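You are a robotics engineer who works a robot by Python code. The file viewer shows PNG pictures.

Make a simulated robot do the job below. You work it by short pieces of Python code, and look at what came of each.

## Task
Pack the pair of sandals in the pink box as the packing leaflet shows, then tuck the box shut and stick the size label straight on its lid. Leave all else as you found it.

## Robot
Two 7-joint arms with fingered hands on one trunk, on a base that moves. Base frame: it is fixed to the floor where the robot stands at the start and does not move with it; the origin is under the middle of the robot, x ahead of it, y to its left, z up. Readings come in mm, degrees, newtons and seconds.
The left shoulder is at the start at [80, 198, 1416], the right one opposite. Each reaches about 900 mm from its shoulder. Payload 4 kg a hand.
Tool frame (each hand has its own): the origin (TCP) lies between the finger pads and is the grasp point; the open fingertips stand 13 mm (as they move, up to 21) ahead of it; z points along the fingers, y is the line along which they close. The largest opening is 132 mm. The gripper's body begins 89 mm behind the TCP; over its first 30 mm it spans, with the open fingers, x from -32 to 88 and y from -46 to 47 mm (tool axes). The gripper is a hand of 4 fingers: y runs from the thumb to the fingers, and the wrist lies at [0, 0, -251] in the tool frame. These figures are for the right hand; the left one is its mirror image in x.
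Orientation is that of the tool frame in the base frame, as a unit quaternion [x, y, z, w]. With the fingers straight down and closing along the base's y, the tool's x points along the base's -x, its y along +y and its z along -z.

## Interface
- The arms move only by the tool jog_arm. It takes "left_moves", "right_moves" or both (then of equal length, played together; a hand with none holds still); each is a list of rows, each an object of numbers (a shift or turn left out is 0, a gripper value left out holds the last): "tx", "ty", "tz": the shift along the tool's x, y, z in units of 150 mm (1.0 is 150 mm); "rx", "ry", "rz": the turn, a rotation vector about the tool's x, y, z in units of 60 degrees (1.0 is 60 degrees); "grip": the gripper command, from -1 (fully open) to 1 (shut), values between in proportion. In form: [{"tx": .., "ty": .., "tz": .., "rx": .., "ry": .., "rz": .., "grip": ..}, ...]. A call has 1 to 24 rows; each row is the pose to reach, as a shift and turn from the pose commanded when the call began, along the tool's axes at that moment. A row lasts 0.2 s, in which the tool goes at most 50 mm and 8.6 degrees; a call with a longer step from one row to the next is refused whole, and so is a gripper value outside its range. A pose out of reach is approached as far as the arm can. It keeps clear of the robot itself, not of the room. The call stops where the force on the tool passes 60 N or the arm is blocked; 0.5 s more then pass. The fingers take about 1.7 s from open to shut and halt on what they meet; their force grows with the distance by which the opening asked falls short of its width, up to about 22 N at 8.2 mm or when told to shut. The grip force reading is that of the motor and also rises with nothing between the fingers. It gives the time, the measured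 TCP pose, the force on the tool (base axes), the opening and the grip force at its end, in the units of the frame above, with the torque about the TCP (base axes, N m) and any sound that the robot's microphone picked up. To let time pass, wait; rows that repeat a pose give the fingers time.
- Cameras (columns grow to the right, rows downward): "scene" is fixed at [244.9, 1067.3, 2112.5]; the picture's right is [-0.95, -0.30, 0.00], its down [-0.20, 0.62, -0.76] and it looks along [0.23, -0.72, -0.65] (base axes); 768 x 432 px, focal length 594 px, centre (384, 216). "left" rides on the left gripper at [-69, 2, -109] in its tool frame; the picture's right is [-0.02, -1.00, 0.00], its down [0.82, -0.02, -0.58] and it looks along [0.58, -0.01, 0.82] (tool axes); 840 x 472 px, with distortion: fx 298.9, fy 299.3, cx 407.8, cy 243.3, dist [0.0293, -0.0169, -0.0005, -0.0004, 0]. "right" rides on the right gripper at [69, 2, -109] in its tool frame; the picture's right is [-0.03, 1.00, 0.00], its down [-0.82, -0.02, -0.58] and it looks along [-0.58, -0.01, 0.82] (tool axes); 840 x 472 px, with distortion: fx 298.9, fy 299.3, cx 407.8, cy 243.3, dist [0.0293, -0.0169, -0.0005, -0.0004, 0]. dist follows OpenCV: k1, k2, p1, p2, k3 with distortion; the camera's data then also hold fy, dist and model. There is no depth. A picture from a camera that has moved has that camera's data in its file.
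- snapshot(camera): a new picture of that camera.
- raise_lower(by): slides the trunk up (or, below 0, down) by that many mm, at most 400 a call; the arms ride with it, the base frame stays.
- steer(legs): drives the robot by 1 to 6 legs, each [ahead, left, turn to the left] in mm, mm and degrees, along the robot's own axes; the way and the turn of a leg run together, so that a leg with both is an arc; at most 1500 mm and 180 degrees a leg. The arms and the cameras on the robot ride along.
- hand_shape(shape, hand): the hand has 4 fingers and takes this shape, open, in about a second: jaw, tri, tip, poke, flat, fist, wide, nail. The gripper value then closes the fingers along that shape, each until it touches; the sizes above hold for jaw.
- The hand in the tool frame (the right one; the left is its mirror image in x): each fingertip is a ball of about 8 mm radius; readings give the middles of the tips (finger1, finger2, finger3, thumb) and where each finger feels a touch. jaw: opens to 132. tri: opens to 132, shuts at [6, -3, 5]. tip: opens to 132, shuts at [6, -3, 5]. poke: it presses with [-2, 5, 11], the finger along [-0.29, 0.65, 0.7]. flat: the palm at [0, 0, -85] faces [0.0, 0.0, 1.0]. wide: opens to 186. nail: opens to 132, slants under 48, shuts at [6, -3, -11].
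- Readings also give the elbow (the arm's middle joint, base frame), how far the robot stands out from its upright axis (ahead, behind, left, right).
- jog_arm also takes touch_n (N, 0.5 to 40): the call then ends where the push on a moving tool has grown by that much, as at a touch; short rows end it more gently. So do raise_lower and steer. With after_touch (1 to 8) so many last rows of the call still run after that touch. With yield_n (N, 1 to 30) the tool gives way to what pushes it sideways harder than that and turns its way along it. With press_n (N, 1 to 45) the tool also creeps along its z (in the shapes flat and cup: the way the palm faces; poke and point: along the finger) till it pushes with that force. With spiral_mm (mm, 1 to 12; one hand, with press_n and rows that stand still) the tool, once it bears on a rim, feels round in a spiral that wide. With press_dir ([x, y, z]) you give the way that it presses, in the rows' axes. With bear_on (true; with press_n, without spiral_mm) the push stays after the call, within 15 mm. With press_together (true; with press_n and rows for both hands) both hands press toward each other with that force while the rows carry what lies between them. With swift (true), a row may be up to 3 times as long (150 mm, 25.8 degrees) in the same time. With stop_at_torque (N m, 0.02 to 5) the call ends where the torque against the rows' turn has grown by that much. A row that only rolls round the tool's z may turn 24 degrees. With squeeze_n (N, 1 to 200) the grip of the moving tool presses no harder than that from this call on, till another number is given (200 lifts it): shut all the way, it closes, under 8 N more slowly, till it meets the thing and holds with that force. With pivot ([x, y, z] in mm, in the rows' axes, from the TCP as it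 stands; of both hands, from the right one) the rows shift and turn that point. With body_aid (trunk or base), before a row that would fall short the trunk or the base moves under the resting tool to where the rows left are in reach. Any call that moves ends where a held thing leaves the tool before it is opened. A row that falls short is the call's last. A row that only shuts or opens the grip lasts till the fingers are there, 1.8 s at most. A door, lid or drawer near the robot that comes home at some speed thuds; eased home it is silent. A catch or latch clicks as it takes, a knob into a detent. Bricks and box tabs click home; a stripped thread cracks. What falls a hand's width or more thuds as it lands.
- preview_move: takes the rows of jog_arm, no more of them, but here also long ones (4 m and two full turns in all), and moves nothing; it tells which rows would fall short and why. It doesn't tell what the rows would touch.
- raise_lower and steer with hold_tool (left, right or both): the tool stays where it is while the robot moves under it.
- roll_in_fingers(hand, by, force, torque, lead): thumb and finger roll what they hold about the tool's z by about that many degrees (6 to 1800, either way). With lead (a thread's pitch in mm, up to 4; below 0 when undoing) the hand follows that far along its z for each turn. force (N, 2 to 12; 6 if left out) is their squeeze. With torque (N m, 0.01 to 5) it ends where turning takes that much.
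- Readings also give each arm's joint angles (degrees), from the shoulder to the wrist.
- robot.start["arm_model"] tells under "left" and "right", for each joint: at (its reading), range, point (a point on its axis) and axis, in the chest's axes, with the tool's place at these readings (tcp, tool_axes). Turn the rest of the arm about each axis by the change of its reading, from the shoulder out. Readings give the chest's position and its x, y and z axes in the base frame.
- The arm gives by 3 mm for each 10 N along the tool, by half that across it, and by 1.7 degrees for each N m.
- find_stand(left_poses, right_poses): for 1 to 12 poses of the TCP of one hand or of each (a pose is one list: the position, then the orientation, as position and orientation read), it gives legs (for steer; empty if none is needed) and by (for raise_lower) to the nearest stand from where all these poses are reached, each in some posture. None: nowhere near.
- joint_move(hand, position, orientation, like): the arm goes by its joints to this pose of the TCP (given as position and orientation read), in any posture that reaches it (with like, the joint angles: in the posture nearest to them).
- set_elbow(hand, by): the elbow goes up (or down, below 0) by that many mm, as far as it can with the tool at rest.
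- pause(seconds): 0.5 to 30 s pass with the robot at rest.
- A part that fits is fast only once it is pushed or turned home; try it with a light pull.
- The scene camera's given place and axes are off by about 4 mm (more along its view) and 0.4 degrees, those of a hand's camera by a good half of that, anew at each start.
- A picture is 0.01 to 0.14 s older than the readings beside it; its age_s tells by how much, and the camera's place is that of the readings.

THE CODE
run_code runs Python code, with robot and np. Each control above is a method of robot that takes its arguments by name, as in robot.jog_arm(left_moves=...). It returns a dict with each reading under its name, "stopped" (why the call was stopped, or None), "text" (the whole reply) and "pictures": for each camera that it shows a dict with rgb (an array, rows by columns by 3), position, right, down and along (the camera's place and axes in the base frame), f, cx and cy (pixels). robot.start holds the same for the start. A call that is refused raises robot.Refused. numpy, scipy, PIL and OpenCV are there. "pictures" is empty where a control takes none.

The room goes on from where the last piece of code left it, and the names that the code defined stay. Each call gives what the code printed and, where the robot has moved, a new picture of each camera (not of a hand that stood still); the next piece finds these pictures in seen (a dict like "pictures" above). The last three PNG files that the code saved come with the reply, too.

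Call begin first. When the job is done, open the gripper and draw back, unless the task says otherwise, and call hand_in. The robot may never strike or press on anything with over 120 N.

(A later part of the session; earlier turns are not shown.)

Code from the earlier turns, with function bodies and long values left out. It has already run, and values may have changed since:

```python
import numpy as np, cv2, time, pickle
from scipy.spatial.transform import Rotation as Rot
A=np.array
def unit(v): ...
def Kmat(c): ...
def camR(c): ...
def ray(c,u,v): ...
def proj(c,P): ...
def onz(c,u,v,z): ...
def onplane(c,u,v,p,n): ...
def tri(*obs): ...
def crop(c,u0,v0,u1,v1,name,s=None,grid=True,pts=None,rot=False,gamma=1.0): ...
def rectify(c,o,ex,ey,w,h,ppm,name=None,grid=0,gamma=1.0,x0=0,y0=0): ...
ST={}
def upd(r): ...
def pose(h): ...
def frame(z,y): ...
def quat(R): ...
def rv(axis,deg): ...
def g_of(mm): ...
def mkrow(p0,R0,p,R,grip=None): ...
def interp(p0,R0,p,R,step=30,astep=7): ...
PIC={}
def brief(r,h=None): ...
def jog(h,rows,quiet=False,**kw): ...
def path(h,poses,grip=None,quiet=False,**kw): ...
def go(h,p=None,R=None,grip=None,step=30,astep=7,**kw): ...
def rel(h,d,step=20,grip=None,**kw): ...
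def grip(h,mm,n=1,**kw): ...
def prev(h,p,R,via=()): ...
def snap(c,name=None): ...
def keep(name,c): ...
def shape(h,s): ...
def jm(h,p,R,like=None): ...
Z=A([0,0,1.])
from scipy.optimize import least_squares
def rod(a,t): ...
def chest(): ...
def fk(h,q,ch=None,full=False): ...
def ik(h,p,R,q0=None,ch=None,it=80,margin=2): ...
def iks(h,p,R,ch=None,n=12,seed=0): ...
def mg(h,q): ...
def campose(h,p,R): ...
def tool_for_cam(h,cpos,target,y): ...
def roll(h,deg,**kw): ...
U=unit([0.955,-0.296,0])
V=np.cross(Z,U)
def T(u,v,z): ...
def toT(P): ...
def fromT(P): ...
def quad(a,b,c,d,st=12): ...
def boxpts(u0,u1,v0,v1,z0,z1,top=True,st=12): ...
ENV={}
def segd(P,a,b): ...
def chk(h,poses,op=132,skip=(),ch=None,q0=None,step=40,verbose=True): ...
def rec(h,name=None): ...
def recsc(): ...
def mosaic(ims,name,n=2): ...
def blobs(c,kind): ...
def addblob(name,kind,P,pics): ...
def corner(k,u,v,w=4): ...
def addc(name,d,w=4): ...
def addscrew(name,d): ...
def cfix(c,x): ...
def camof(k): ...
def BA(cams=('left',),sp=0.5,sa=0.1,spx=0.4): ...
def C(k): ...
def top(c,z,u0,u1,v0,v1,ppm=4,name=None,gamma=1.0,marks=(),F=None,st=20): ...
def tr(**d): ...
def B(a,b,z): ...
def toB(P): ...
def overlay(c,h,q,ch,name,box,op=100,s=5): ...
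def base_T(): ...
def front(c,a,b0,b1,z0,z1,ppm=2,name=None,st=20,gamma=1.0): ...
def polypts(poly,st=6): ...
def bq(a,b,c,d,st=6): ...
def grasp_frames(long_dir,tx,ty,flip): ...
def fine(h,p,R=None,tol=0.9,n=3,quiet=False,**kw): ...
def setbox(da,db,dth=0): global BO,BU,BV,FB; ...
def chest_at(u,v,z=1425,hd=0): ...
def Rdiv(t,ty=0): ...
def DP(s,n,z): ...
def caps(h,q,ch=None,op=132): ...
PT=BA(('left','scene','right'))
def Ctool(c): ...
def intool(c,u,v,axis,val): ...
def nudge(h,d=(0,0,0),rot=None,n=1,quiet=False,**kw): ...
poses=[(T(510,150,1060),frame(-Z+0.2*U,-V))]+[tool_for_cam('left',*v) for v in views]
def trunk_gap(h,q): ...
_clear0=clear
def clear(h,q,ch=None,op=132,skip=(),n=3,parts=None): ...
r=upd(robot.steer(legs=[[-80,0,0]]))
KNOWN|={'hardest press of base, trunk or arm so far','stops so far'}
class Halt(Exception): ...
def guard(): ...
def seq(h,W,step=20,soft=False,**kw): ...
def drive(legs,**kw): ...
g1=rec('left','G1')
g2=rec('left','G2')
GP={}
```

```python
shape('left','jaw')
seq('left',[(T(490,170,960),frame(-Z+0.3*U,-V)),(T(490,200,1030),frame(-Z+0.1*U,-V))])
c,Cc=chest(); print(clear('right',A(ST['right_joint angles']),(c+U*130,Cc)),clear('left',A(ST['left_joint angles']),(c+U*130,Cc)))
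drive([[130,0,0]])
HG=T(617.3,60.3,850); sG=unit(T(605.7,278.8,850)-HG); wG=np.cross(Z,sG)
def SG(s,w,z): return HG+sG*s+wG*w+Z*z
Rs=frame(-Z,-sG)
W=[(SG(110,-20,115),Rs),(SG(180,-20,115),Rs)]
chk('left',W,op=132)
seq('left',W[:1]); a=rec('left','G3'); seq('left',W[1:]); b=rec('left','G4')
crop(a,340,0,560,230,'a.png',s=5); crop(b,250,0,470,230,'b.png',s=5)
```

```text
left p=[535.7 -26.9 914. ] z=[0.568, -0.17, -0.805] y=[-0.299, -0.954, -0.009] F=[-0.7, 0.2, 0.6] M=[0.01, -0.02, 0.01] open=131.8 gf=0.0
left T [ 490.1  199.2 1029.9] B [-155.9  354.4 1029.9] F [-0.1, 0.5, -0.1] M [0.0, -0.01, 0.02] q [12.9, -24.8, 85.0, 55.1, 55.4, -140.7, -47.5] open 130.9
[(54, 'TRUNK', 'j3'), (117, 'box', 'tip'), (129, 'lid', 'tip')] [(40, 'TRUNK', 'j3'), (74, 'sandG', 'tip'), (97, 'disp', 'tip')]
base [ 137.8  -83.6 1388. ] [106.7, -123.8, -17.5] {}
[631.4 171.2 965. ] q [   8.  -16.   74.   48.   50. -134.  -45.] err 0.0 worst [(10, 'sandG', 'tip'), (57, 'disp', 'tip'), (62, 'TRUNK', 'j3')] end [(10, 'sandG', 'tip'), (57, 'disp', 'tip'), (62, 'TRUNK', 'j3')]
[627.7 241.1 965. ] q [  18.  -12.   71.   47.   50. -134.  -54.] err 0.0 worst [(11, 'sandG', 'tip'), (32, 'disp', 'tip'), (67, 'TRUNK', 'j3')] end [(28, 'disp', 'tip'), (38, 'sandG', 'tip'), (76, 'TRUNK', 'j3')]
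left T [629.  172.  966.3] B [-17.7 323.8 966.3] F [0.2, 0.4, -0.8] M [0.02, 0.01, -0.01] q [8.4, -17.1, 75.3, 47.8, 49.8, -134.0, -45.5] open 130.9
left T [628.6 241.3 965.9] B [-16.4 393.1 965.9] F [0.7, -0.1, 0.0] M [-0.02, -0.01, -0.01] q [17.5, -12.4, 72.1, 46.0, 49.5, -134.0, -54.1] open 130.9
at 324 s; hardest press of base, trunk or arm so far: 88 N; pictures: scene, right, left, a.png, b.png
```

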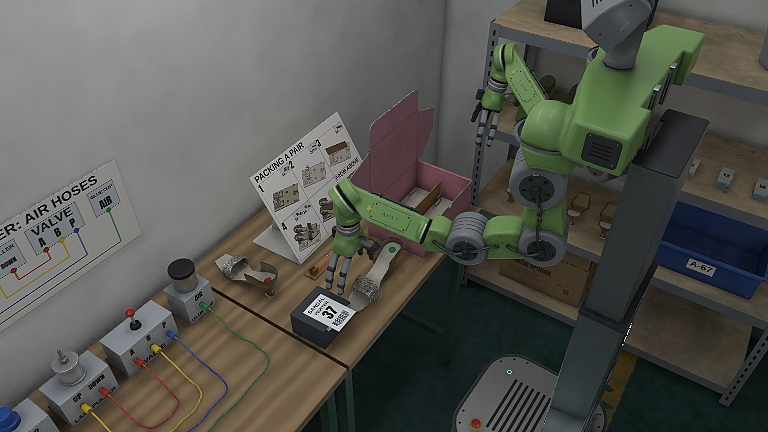

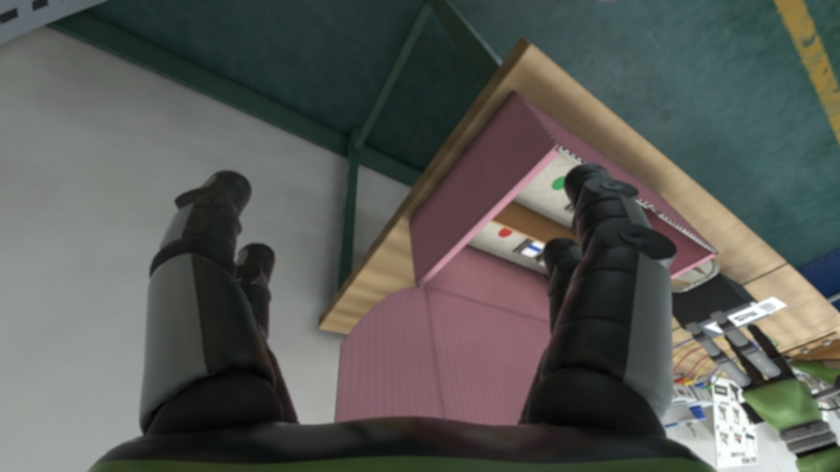

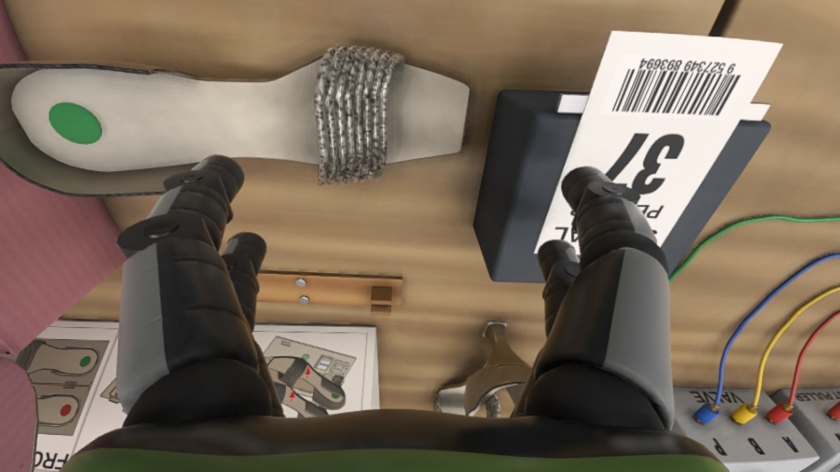

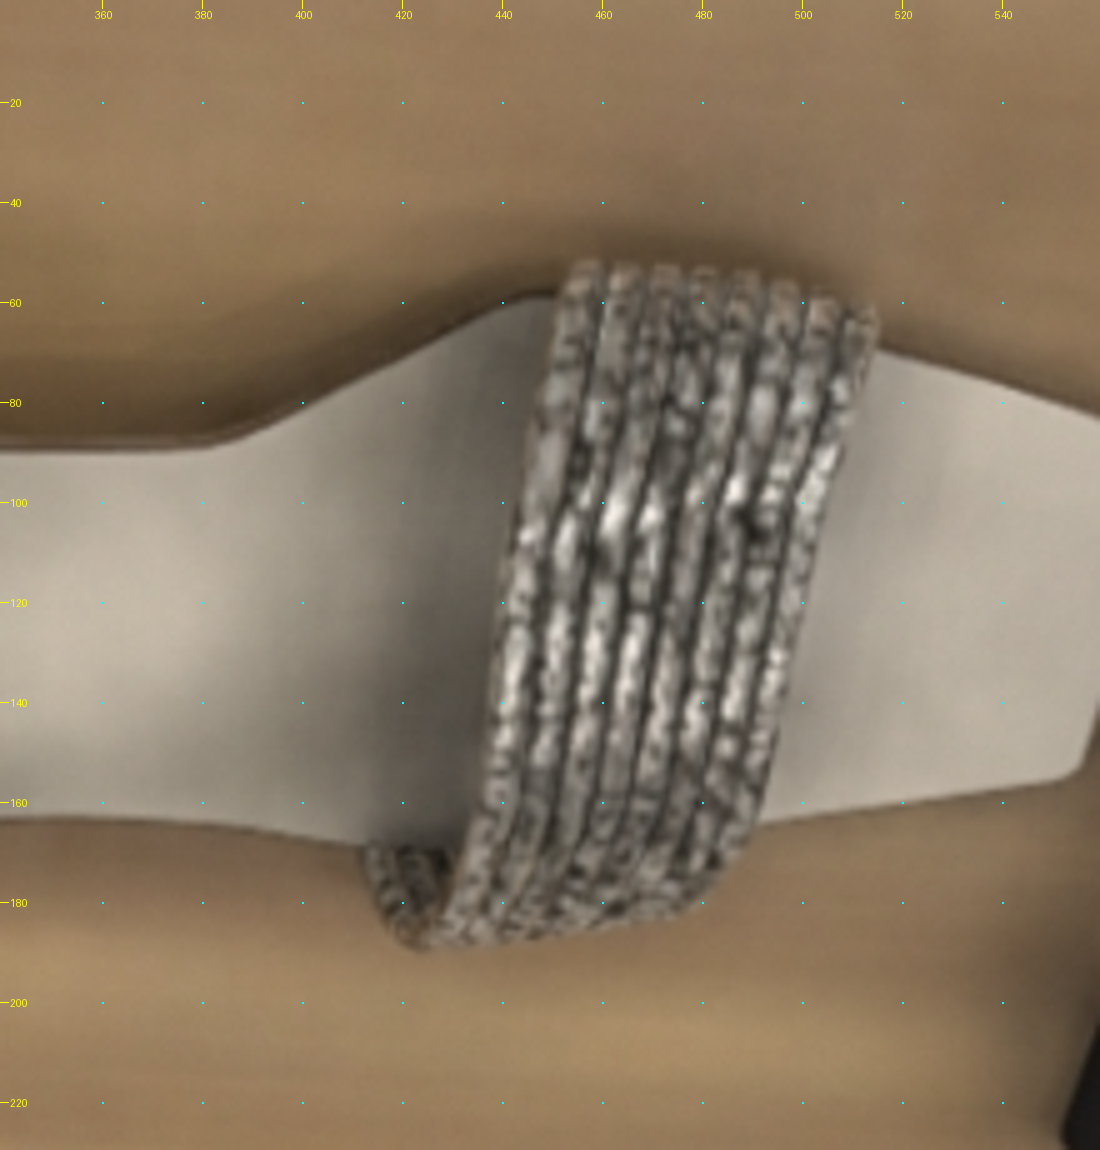

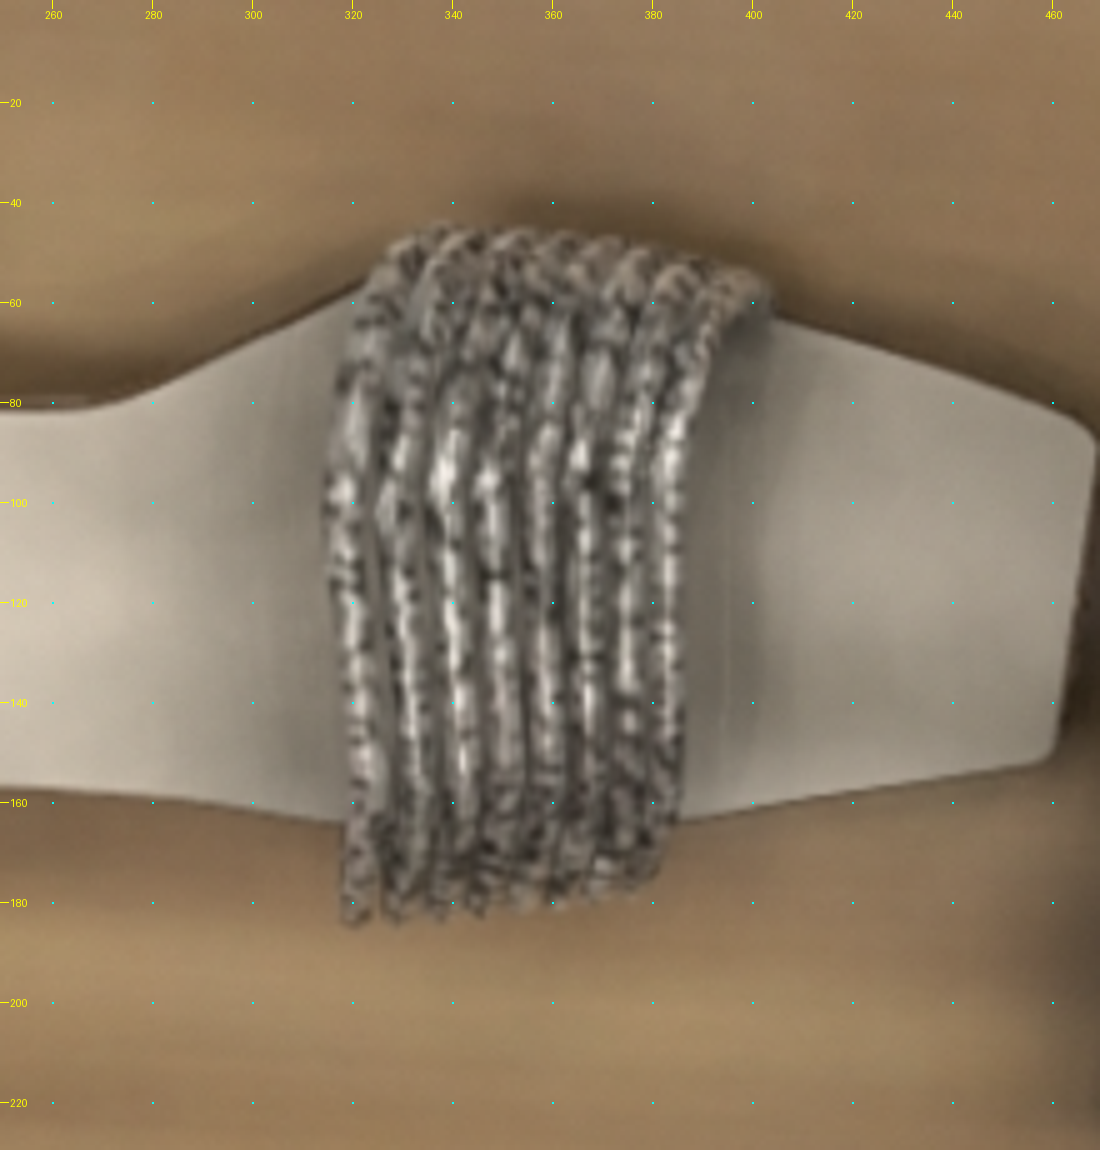

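```python
def toSG(P): P=A(P)-HG; return np.stack([P@sG,P@wG,P@Z],-1)
def dens(pl,n=30):
    pl=A(pl,float); return np.vstack([np.linspace(pl[i],pl[i+1],n,endpoint=False) for i in range(len(pl)-1)])
def curve(ka,pa,kb,pb):
    ca,cb=C(ka),C(kb); Bd=dens(pb,12); out=[]
    for uv in pa:
        rs=[tri((ca,*uv),(cb,*w)) for w in Bd]; P,e=min(rs,key=lambda x:x[1].sum()); out.append(P)
    return A(out)
rear=curve('G3',[(454,65),(451,80),(448.5,95),(446,107),(443.5,120),(442,132),(440.5,148),(438.5,160),(435,172),(430,184)],'G4',[(333,48),(325,60),(321,80),(318.5,98),(319,110),(320,122),(321,135),(322.5,152),(322,165),(321,183)])
frnt=curve('G3',[(509,77),(504,92),(501,102),(498,115),(495.5,127),(493,138),(490.5,152),(488,162),(484,172)],'G4',[(398,57),(391,64),(387,76),(384,88),(383.3,100),(383,115),(383,130),(383.5,145),(382.5,160),(379,174)])
print(toSG(rear)); print(toSG(frnt))
for d in [dict(G3=(556,153),G4=(460,151)),dict(G3=(445,58.5),G4=(323,56))]: P,e=tr(**d); print(toSG(P),e)
for n in GP: print(n,toSG(GP[n]))
print(toSG(PT['sG']))
```

```text
[[136.3  34.8  30.1]
 [134.4  28.4  38.2]
 [133.2  21.8  42.9]
 [132.1  16.   45.9]
 [131.4   9.3  45.6]
 [131.1   2.8  45.9]
 [131.   -6.3  47. ]
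 [130.5 -13.8  46.6]
 [129.  -21.6  46. ]
 [126.6 -31.3  43.3]]
[[169.5  29.2  26.7]
 [167.2  22.   30.5]
 [166.4  16.8  31.1]
 [166.    9.6  31.4]
 [165.8   2.7  31.6]
 [165.7  -4.1  31.1]
 [165.8 -13.2  31.1]
 [165.3 -19.7  31.4]
 [163.9 -26.9  31.4]]
[219.3 -20.5  10.3] [0.7 0.7]
[131.7  35.5  23. ] [1.8 1.8]
cupNtop [62.1 28.9 69.8]
cupFtop [ 61.1 -31.   69.3]
cupNbot [61.1 22.2 34.2]
cupFbot [ 60.8 -22.5  35.2]
toeN [218.4  20.8  10.8]
toeF [219.1 -20.8  10.2]
heelNB [-13.3  10.6  -0.1]
heelNF [13.2 11.1 -0.2]
cupback [-23.7  15.4  80.8]
[ 2.1  1.5 57.5]
at 324 s; hardest press of base, trunk or arm so far: 88 N; pictures: none, as the robot has not moved
```

```python
ENV['sandG']=np.vstack([A([SG(s,w,z) for s in np.arange(-30,62,5) for w in(-31,-15,0,15,31) for z in(60,70,81)]),A([SG(s,w,z) for s,z in[(70,32),(90,24),(110,15),(130,10),(175,8),(195,9),(219,11)] for w in(-30,-15,0,15,30)])])
al=np.radians(22.5); nrm=sG*np.sin(al)+Z*np.cos(al)
RG=frame(-nrm,-sG); mid=SG(148.3,-2,38.5)-nrm*0.8; pG=mid+nrm*5
grip('left',58)
W=[(pG+Z*70,RG),(pG+Z*25,RG),(pG,RG)]
chk('left',W,op=58,step=10)
seq('left',W[:2],step=10); seq('left',[(pG+Z*8,RG)],step=3,touch_n=2.5); fine('left',pG,RG,touch_n=2.5)
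c=rec('left','G5'); crop(c,280,100,540,330,'a.png',s=4)
```

```text
left p=[672.3  44.5 964.7] z=[-0.003, 0.006, -1.0] y=[-0.24, -0.971, -0.005] F=[-0.2, 0.1, -0.2] M=[0.03, 0.0, 0.01] open=57.1 gf=0.0 | left_mean force: [0.22, 0.09, 0.04] | right_mean force: [-0.06, -0.05, 0.0] | left joints allow a turn about the tool's z of: [140.0, -230.0]
[611.3 210.1 962.4] q [  27.  -13.   76.   37.   74. -137.  -56.] err 0.0 worst [(34, 'disp', 'tip'), (73, 'sandG', 'tip'), (78, 'TRUNK', 'j3')] end [(43, 'disp', 'fin'), (59, 'sandG', 'tip'), (80, 'TRUNK', 'j3')]
[611.3 210.1 917.4] q [  27.  -11.   67.   39.   68. -130.  -63.] err 0.1 worst [(18, 'disp', 'fin'), (33, 'sandG', 'tip'), (40, 'table', 'tip')] end [(18, 'disp', 'fin'), (33, 'sandG', 'tip'), (40, 'table', 'tip')]
[611.3 210.1 892.4] q [  27.   -9.   62.   40.   65. -126.  -67.] err 0.1 worst [(9, 'sandG', 'tip'), (12, 'disp', 'fin'), (15, 'table', 'tip')] end [(9, 'sandG', 'tip'), (12, 'disp', 'fin'), (15, 'table', 'tip')]
left T [610.3 210.6 918.9] B [-35.4 362.9 918.9] F [-0.9, -0.3, 0.1] M [0.0, -0.01, 0.02] q [26.7, -11.4, 68.0, 38.4, 68.3, -130.3, -62.7] open 57.5
left T [611.4 211.  901. ] B [-34.3 363.2 901. ] F [0.1, -0.3, -0.1] M [0.0, -0.02, 0.04] q [26.6, -10.7, 64.4, 39.5, 65.6, -126.5, -65.4] open 57.5
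left at T [611.4 209.6 892.6] B [-34.4 361.8 892.6] F [0.1, 0.0, -0.5]
at 332 s; hardest press of base, trunk or arm so far: 88 N; pictures: scene, left, a.png
```

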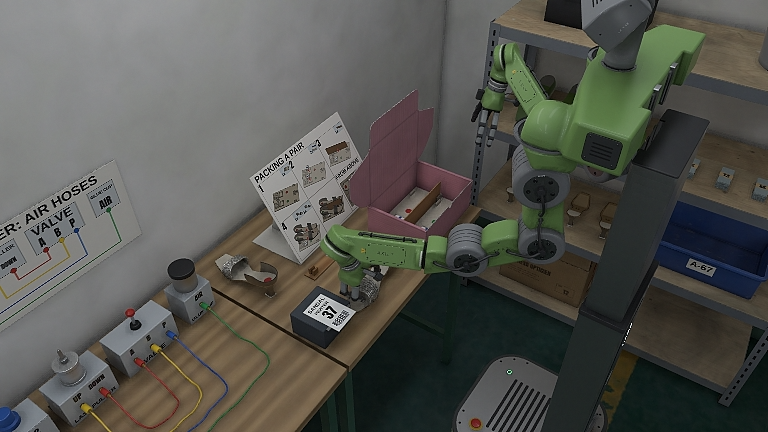

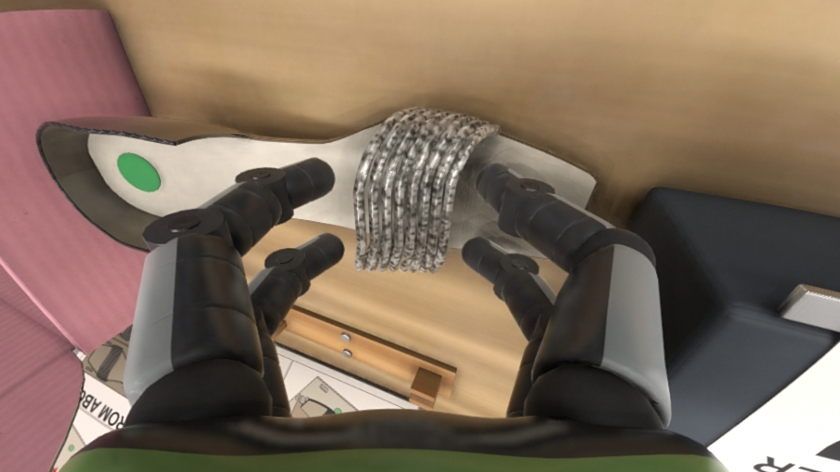

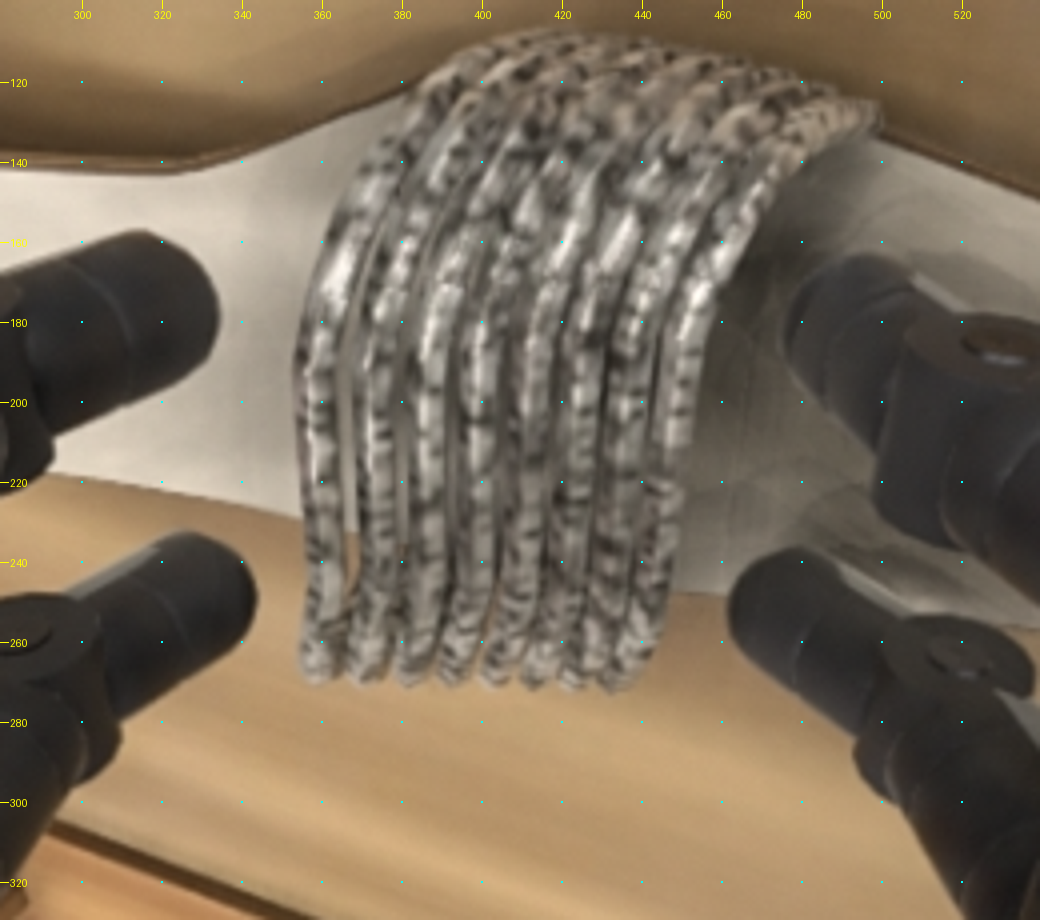

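```python
r=jog('left',[dict(grip=g_of(20))],squeeze_n=200); print(ST['left_fingertips'])
c=rec('left','G6'); crop(c,280,100,540,330,'a.png',s=4)
```

```text
left p=[646.   19.  892.2] z=[-0.095, -0.366, -0.926] y=[-0.228, -0.897, 0.378] F=[-0.6, 0.1, 0.4] M=[-0.06, 0.01, 0.01] open=17.0 gf=9.3 | left_mean force: [-0.14, -0.34, 0.05] | left_touch: [[-18.3, 20.2, -19.7], [20.5, 19.1, -17.4], [19.1, -21.5, -20.9], [-18.6, -18.1, -23.6]] | right_mean force: [0.09, 0.03, 0.18] | left joints allow a turn about the tool's z of: [120.0, -250.0]
[[-18.0, 3.9, -1.0], [18.3, 5.9, -0.6], [18.5, -5.6, -0.3], [-18.0, -7.2, 0.5]]
at 333 s; hardest press of base, trunk or arm so far: 88 N; pictures: scene, left, a.png
```

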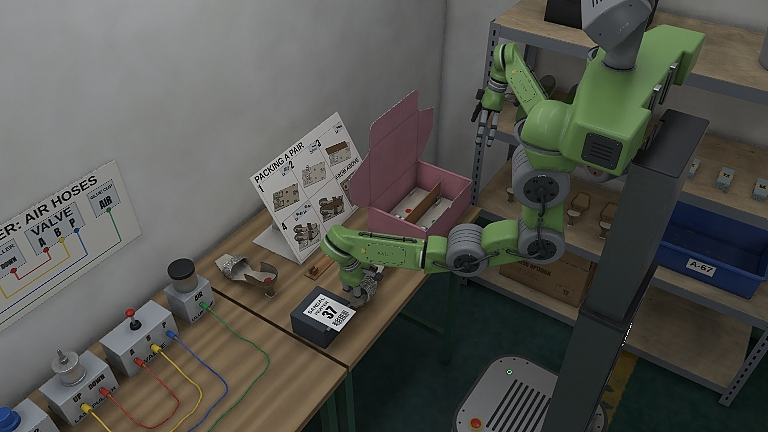

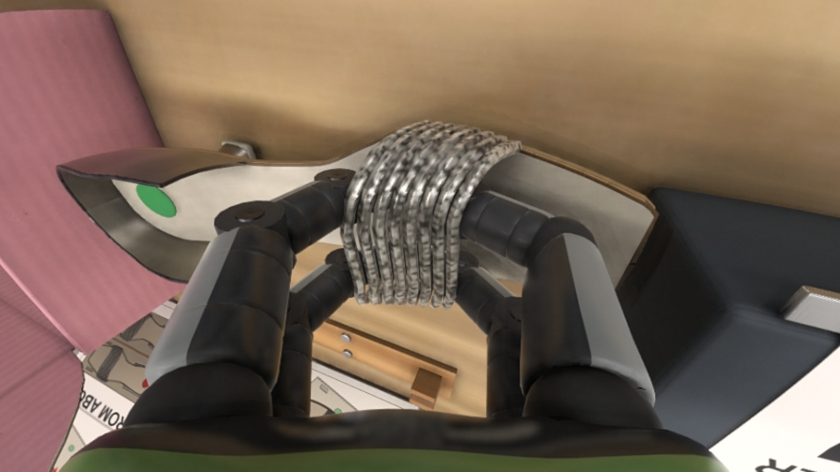

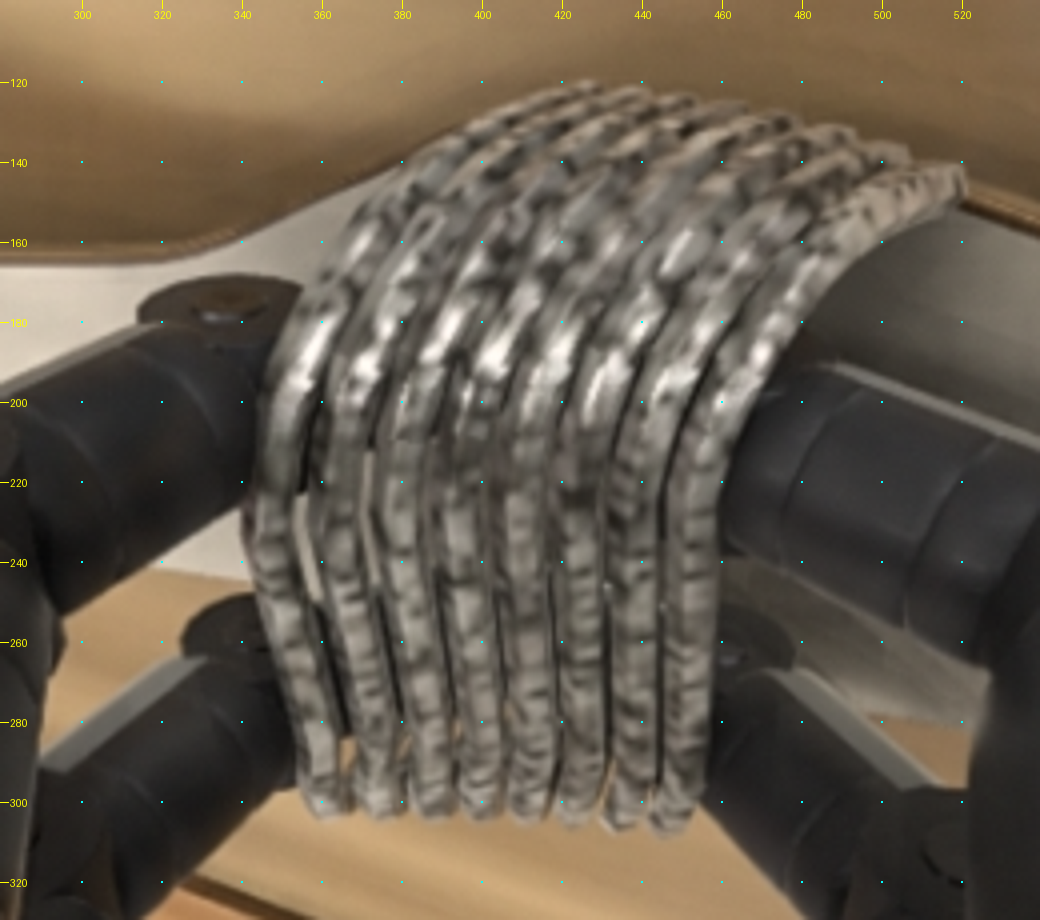

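```python
r=upd(robot.pause(seconds=1.5)); brief(r,'left')
a=rec('left','G7')
nudge('left',Z*50-V*10,n=8)
r=upd(robot.pause(seconds=1.5)); brief(r,'left')
b=rec('left','G8'); s=recsc()
mosaic([x['rgb'][90:330] for x in(PIC['G6'],a,b)],'a.png',n=1); crop(s,320,200,440,320,'b.png',s=8)
```

```text
left p=[645.9  19.4 892.4] z=[-0.095, -0.368, -0.925] y=[-0.226, -0.897, 0.38] F=[0.0, 0.6, 0.2] M=[-0.09, 0.01, -0.06] open=7.8 gf=0.1 | left_mean force: [0.17, 0.7, -0.24] | left_touch: [None, None, None, [-19.1, -18.7, -21.4]] | right_mean force: [0.0, -0.08, -0.22]
STOPPED: stopped in row 3 (left hand): the held thing left the tool; the commanded pose is now the measured one | left p=[646.4  19.3 900. ] z=[-0.095, -0.366, -0.926] y=[-0.228, -0.897, 0.378] F=[0.5, 0.4, -0.6] M=[-0.01, -0.01, -0.05] open=23.1 gf=0.1 | left_touch: [None, None, None, [-18.8, -22.6, -17.4]] | left joints allow a turn about the tool's z of: [120.0, -250.0] | stopped in row 3 (left hand): the held thing left the tool; the commanded pose is now the measured one
left p=[646.1  19.4 900. ] z=[-0.096, -0.366, -0.926] y=[-0.23, -0.897, 0.378] F=[-0.1, 0.4, -0.8] M=[-0.02, -0.02, 0.0] open=19.8 gf=0.1 | left_mean force: [0.21, 0.46, -0.79] | left_touch: [None, None, None, [-18.4, -20.0, -17.6]] | right_mean force: [-0.07, -0.25, -0.18]
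at 337 s; hardest press of base, trunk or arm so far: 88 N; pictures: scene, left, a.png, b.png
```

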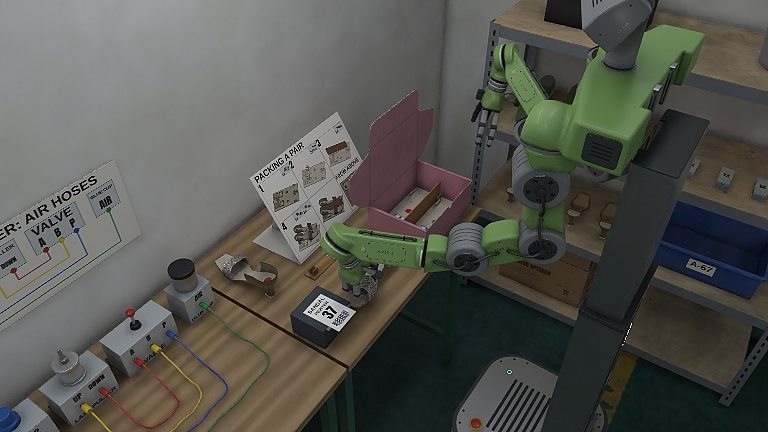

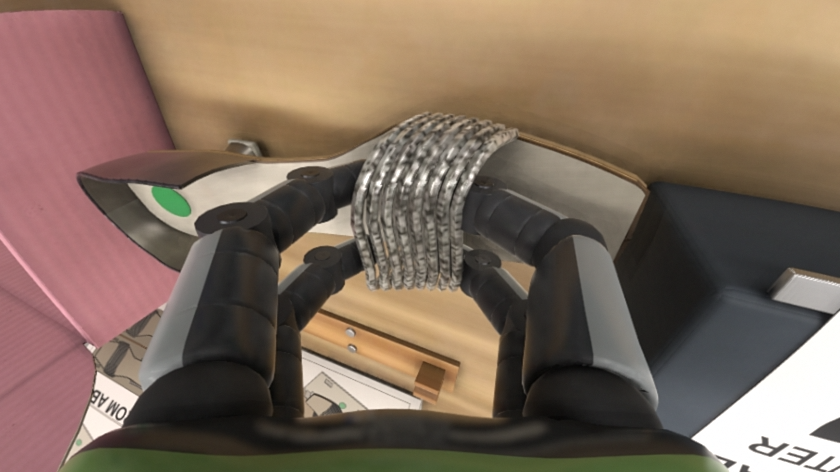

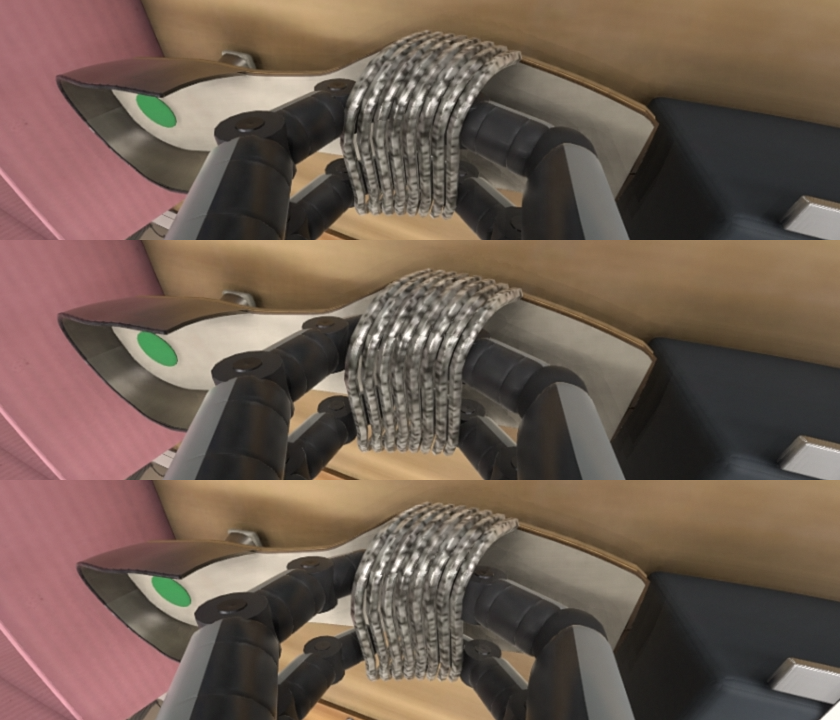

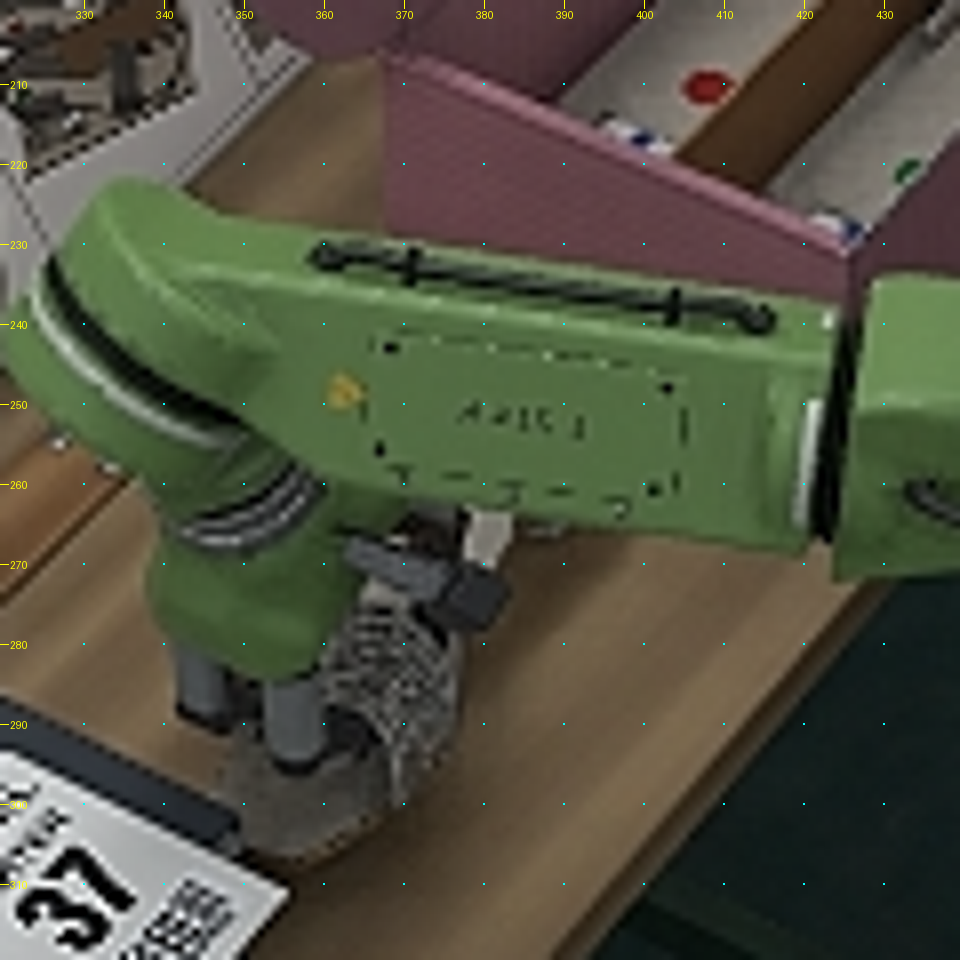

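```python
go('left',pG,RG,step=2,touch_n=4)
jog('left',[dict(grip=g_of(o)) for o in (24,28,32,36,40,44,48,53,58)])
c=rec('left','G9'); mosaic([x['rgb'][90:330] for x in(PIC['G5'],c)],'a.png',n=1)
```

```text
left p=[646.6  19.4 892.8] z=[-0.093, -0.374, -0.923] y=[-0.22, -0.896, 0.385] F=[0.6, 0.5, -0.5] M=[-0.02, -0.02, -0.02] open=20.1 gf=0.1 | left_touch: [None, None, None, [-18.1, -19.7, -17.3]] | left joints allow a turn about the tool's z of: [120.0, -250.0]
left p=[646.5  19.3 893. ] z=[-0.093, -0.374, -0.923] y=[-0.22, -0.896, 0.385] F=[-0.4, 0.4, -0.7] M=[0.04, 0.03, 0.02] open=57.7 gf=0.0 | left_mean force: [-0.07, 0.06, -0.8] | right_mean force: [-0.09, -0.21, 0.15] | left joints allow a turn about the tool's z of: [120.0, -250.0]
at 341 s; hardest press of base, trunk or arm so far: 88 N; pictures: scene, left, a.png
```

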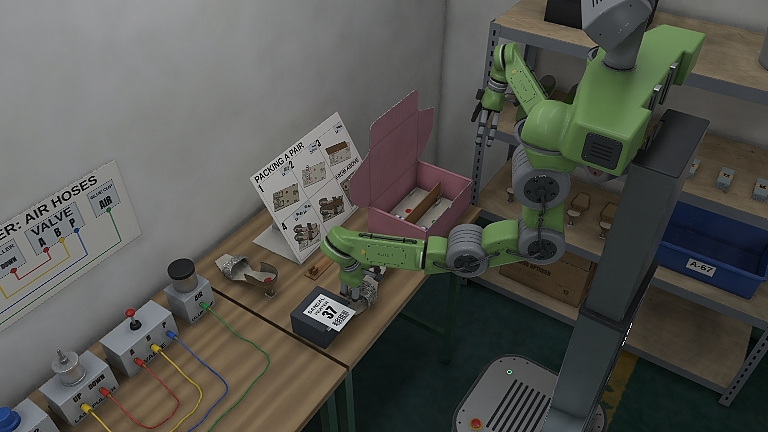

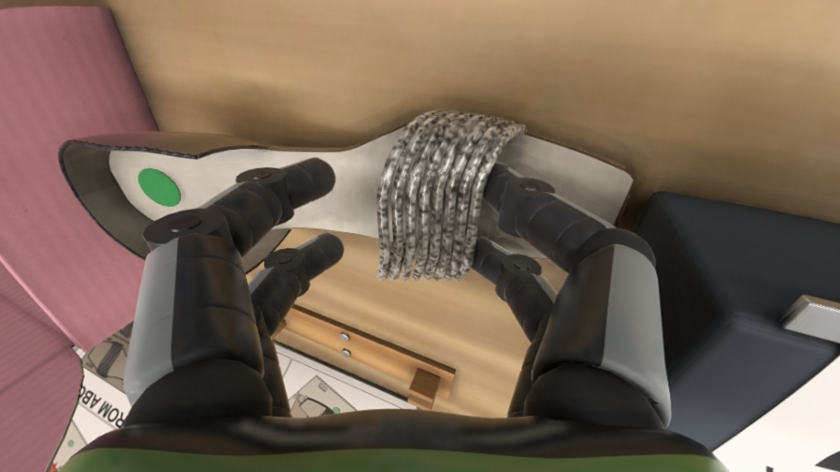

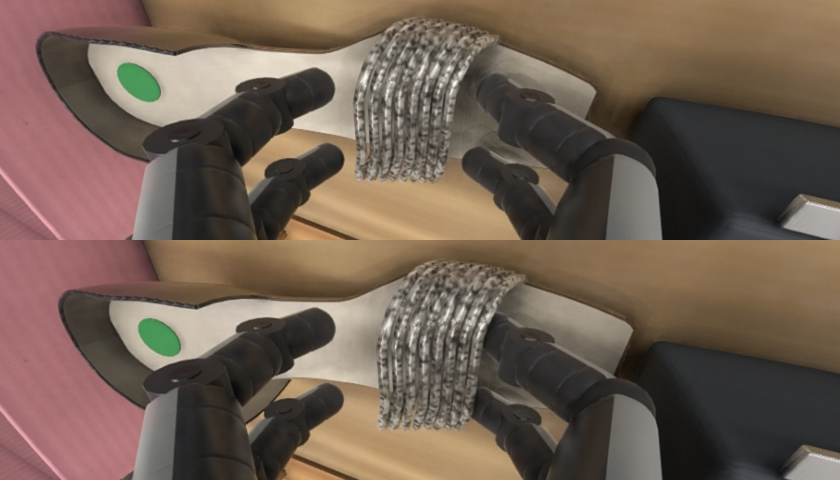

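```python
grip('left',72); nudge('left',Z*45,n=9,touch_n=2)
seq('left',[(SG(130,-20,125),Rs)],step=10); grip('left',132)
a=rec('left','G10'); seq('left',[(SG(130,60,125),Rs)],step=15); b=rec('left','G11')
crop(a,130,20,570,220,'a.png',s=3); crop(b,170,110,590,310,'b.png',s=3)
```

```text
left p=[646.5  19.4 893. ] z=[-0.093, -0.374, -0.923] y=[-0.22, -0.896, 0.385] F=[-0.6, 0.1, -0.9] M=[-0.03, 0.02, -0.02] open=71.4 gf=0.1 | left_mean force: [-0.1, 0.23, -0.06] | right_mean force: [-0.12, -0.22, 0.05] | left joints allow a turn about the tool's z of: [120.0, -250.0]
left p=[645.4  18.8 937.8] z=[-0.093, -0.374, -0.923] y=[-0.22, -0.896, 0.385] F=[-0.6, -1.1, -0.1] M=[0.01, 0.0, -0.03] open=71.5 gf=0.0 | left joints allow a turn about the tool's z of: [140.0, -240.0]
left T [631.2 189.8 975.4] B [-15.  341.5 975.4] F [-0.2, -1.0, 0.3] M [-0.02, 0.0, 0.0] q [10.8, -16.7, 77.7, 45.0, 49.6, -133.9, -47.8] open 71.5
left p=[658.9  -4.2 974.2] z=[0.002, -0.002, -1.0] y=[-0.246, -0.969, 0.002] F=[0.8, 0.1, 0.7] M=[-0.02, 0.03, -0.02] open=132.1 gf=0.0 | left_mean force: [-0.06, 0.01, 0.06] | right_mean force: [0.05, -0.07, -0.08] | left joints allow a turn about the tool's z of: [140.0, -220.0]
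WARNING trunk gap left 17
left T [550.3 186.6 975. ] B [-96.  340.3 975. ] F [-0.6, -0.4, -0.6] M [0.02, -0.02, 0.02] q [12.5, -40.0, 87.4, 59.7, 51.3, -136.6, -47.7] open 132.1
at 348 s; hardest press of base, trunk or arm so far: 88 N; pictures: scene, left, a.png, b.png
```

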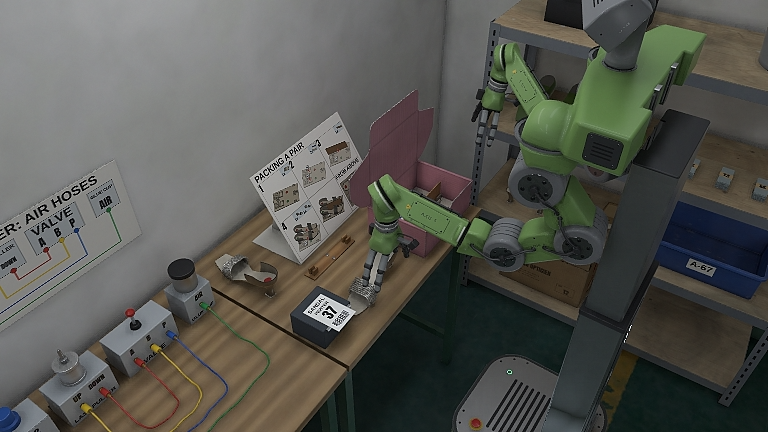

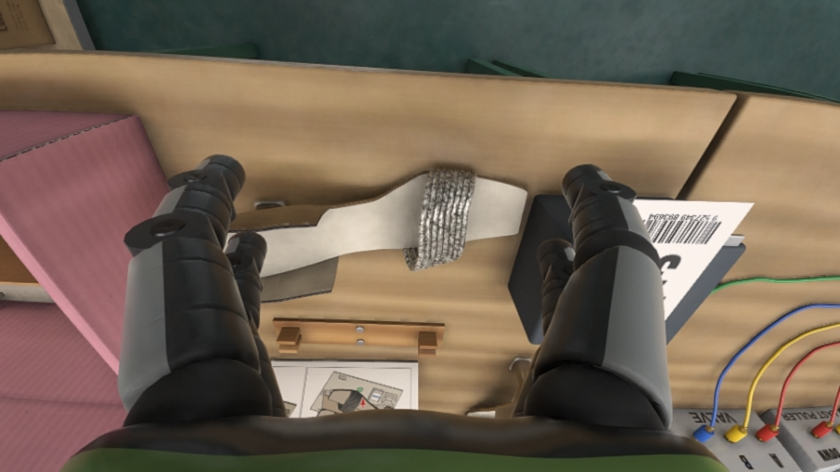

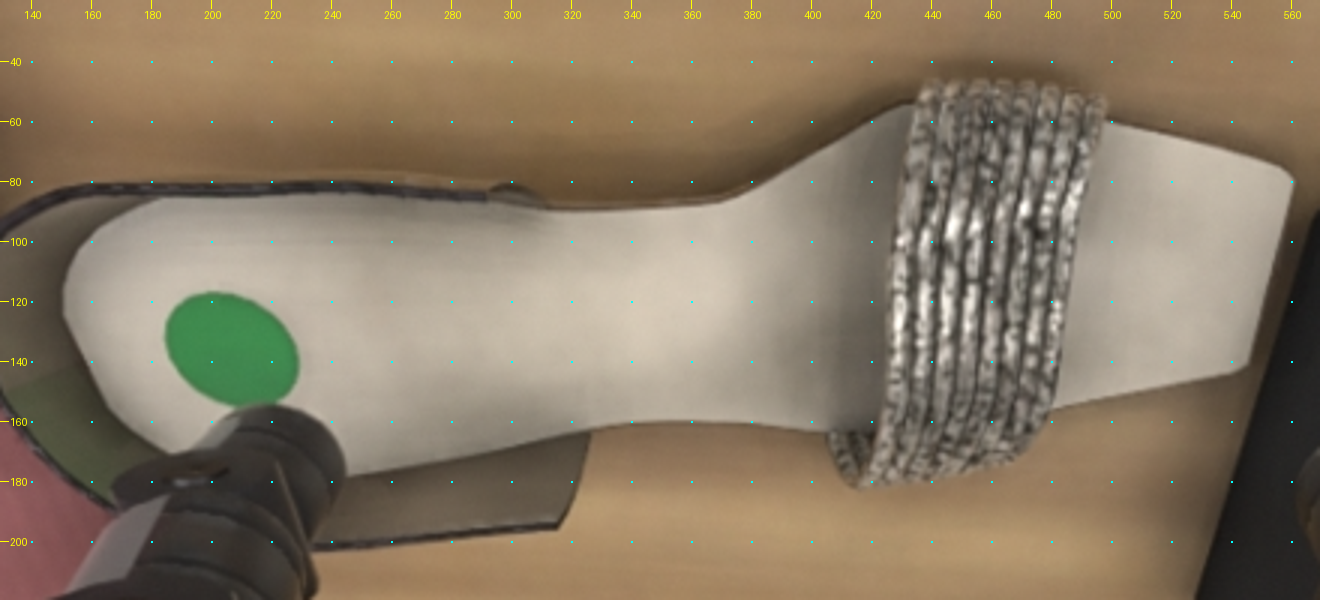

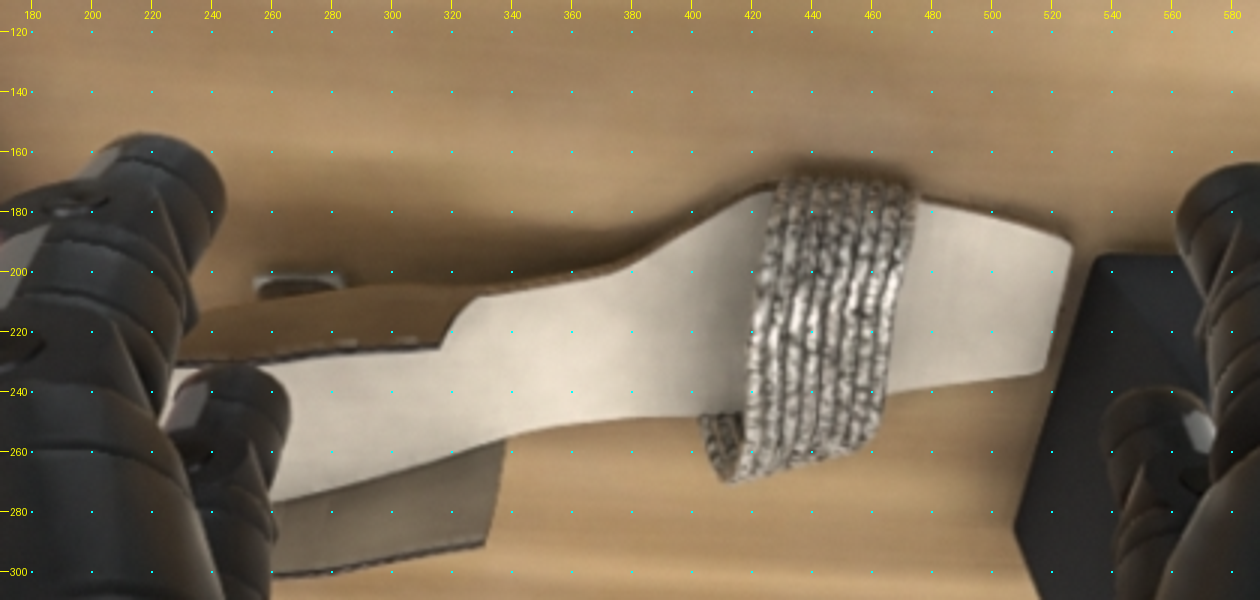

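```python
seq('left',[(SG(150,0,125),Rs)],step=15)
SM=dict(toeL=(218.7,20.8,10.5),toeR=(218.7,-20.8,10.5),cupLtop=(61.6,30,69.5),cupRtop=(61.6,-30,69.5),cupLbot=(61,22.3,34.7),cupRbot=(61,-22.3,34.7),dot=(2,0.5,57.5),heelLB=(-13.3,11,0),heelLF=(13.2,11,0),heelRB=(-13.3,-11,0),heelRF=(13.2,-11,0))
def fitS(obs,H0,R0,planar=False):
    """obs: list of (camera dict, name, u, v). sandal frame: x along, y left, z up"""
    def mk(x):
        if planar: return H0+A([x[0],x[1],0]),rv(Z,x[2])@R0
        return H0+x[:3],Rot.from_rotvec(np.radians(x[3:])).as_matrix()@R0
    def res(x):
        H,R=mk(x); return np.concatenate([proj(c,H+R@A(SM[n]))[0]-A([u,v]) for c,n,u,v in obs])
    s=least_squares(res,np.zeros(3 if planar else 6)+1e-3); print('res px',s.fun.reshape(-1,2).round(1).tolist())
    return mk(s.x)
a,b=C('G10'),C('G11')
H,Rsd=fitS([(a,'toeL',560.5,78.5),(a,'toeR',545.5,142.5),(a,'cupRtop',315,195.5),(a,'cupRbot',326,164),(a,'dot',206.5,136),(b,'toeL',527.5,191),(b,'toeR',517.5,233),(b,'cupLtop',316,225.5),(b,'cupRtop',331,291),(b,'cupRbot',338,256),(b,'heelLB',254,202),(b,'heelLF',283.5,201)],HG,np.stack([sG,wG,Z],1),True)
HG,sG,wG=H,Rsd[:,0],Rsd[:,1]; print(toT(HG),np.round(toT(sG),3))
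for uv in [(533,195),(507,285)]: print(toT(onz(b,*uv,850)))
```

```text
left T [610.  210.1 975.4] B [-35.7 362.4 975.4] F [0.1, 0.3, 0.1] M [0.02, -0.01, 0.03] q [14.2, -21.9, 81.0, 47.2, 50.3, -134.8, -50.6] open 132.1
res px [[-2.0, -0.3], [-2.3, -0.0], [-0.4, -1.2], [-1.8, -2.5], [-0.3, 3.0], [-0.2, 0.4], [0.3, 0.9], [1.2, -2.3], [1.7, -0.6], [1.0, -1.2], [1.7, 0.3], [2.5, 0.7]]
[623.9  72.5 850. ] [-0.1  1.   0. ]
[587.6 298.7 850. ]
[692.9 304.9 850. ]
at 349 s; hardest press of base, trunk or arm so far: 88 N; pictures: scene, left
```

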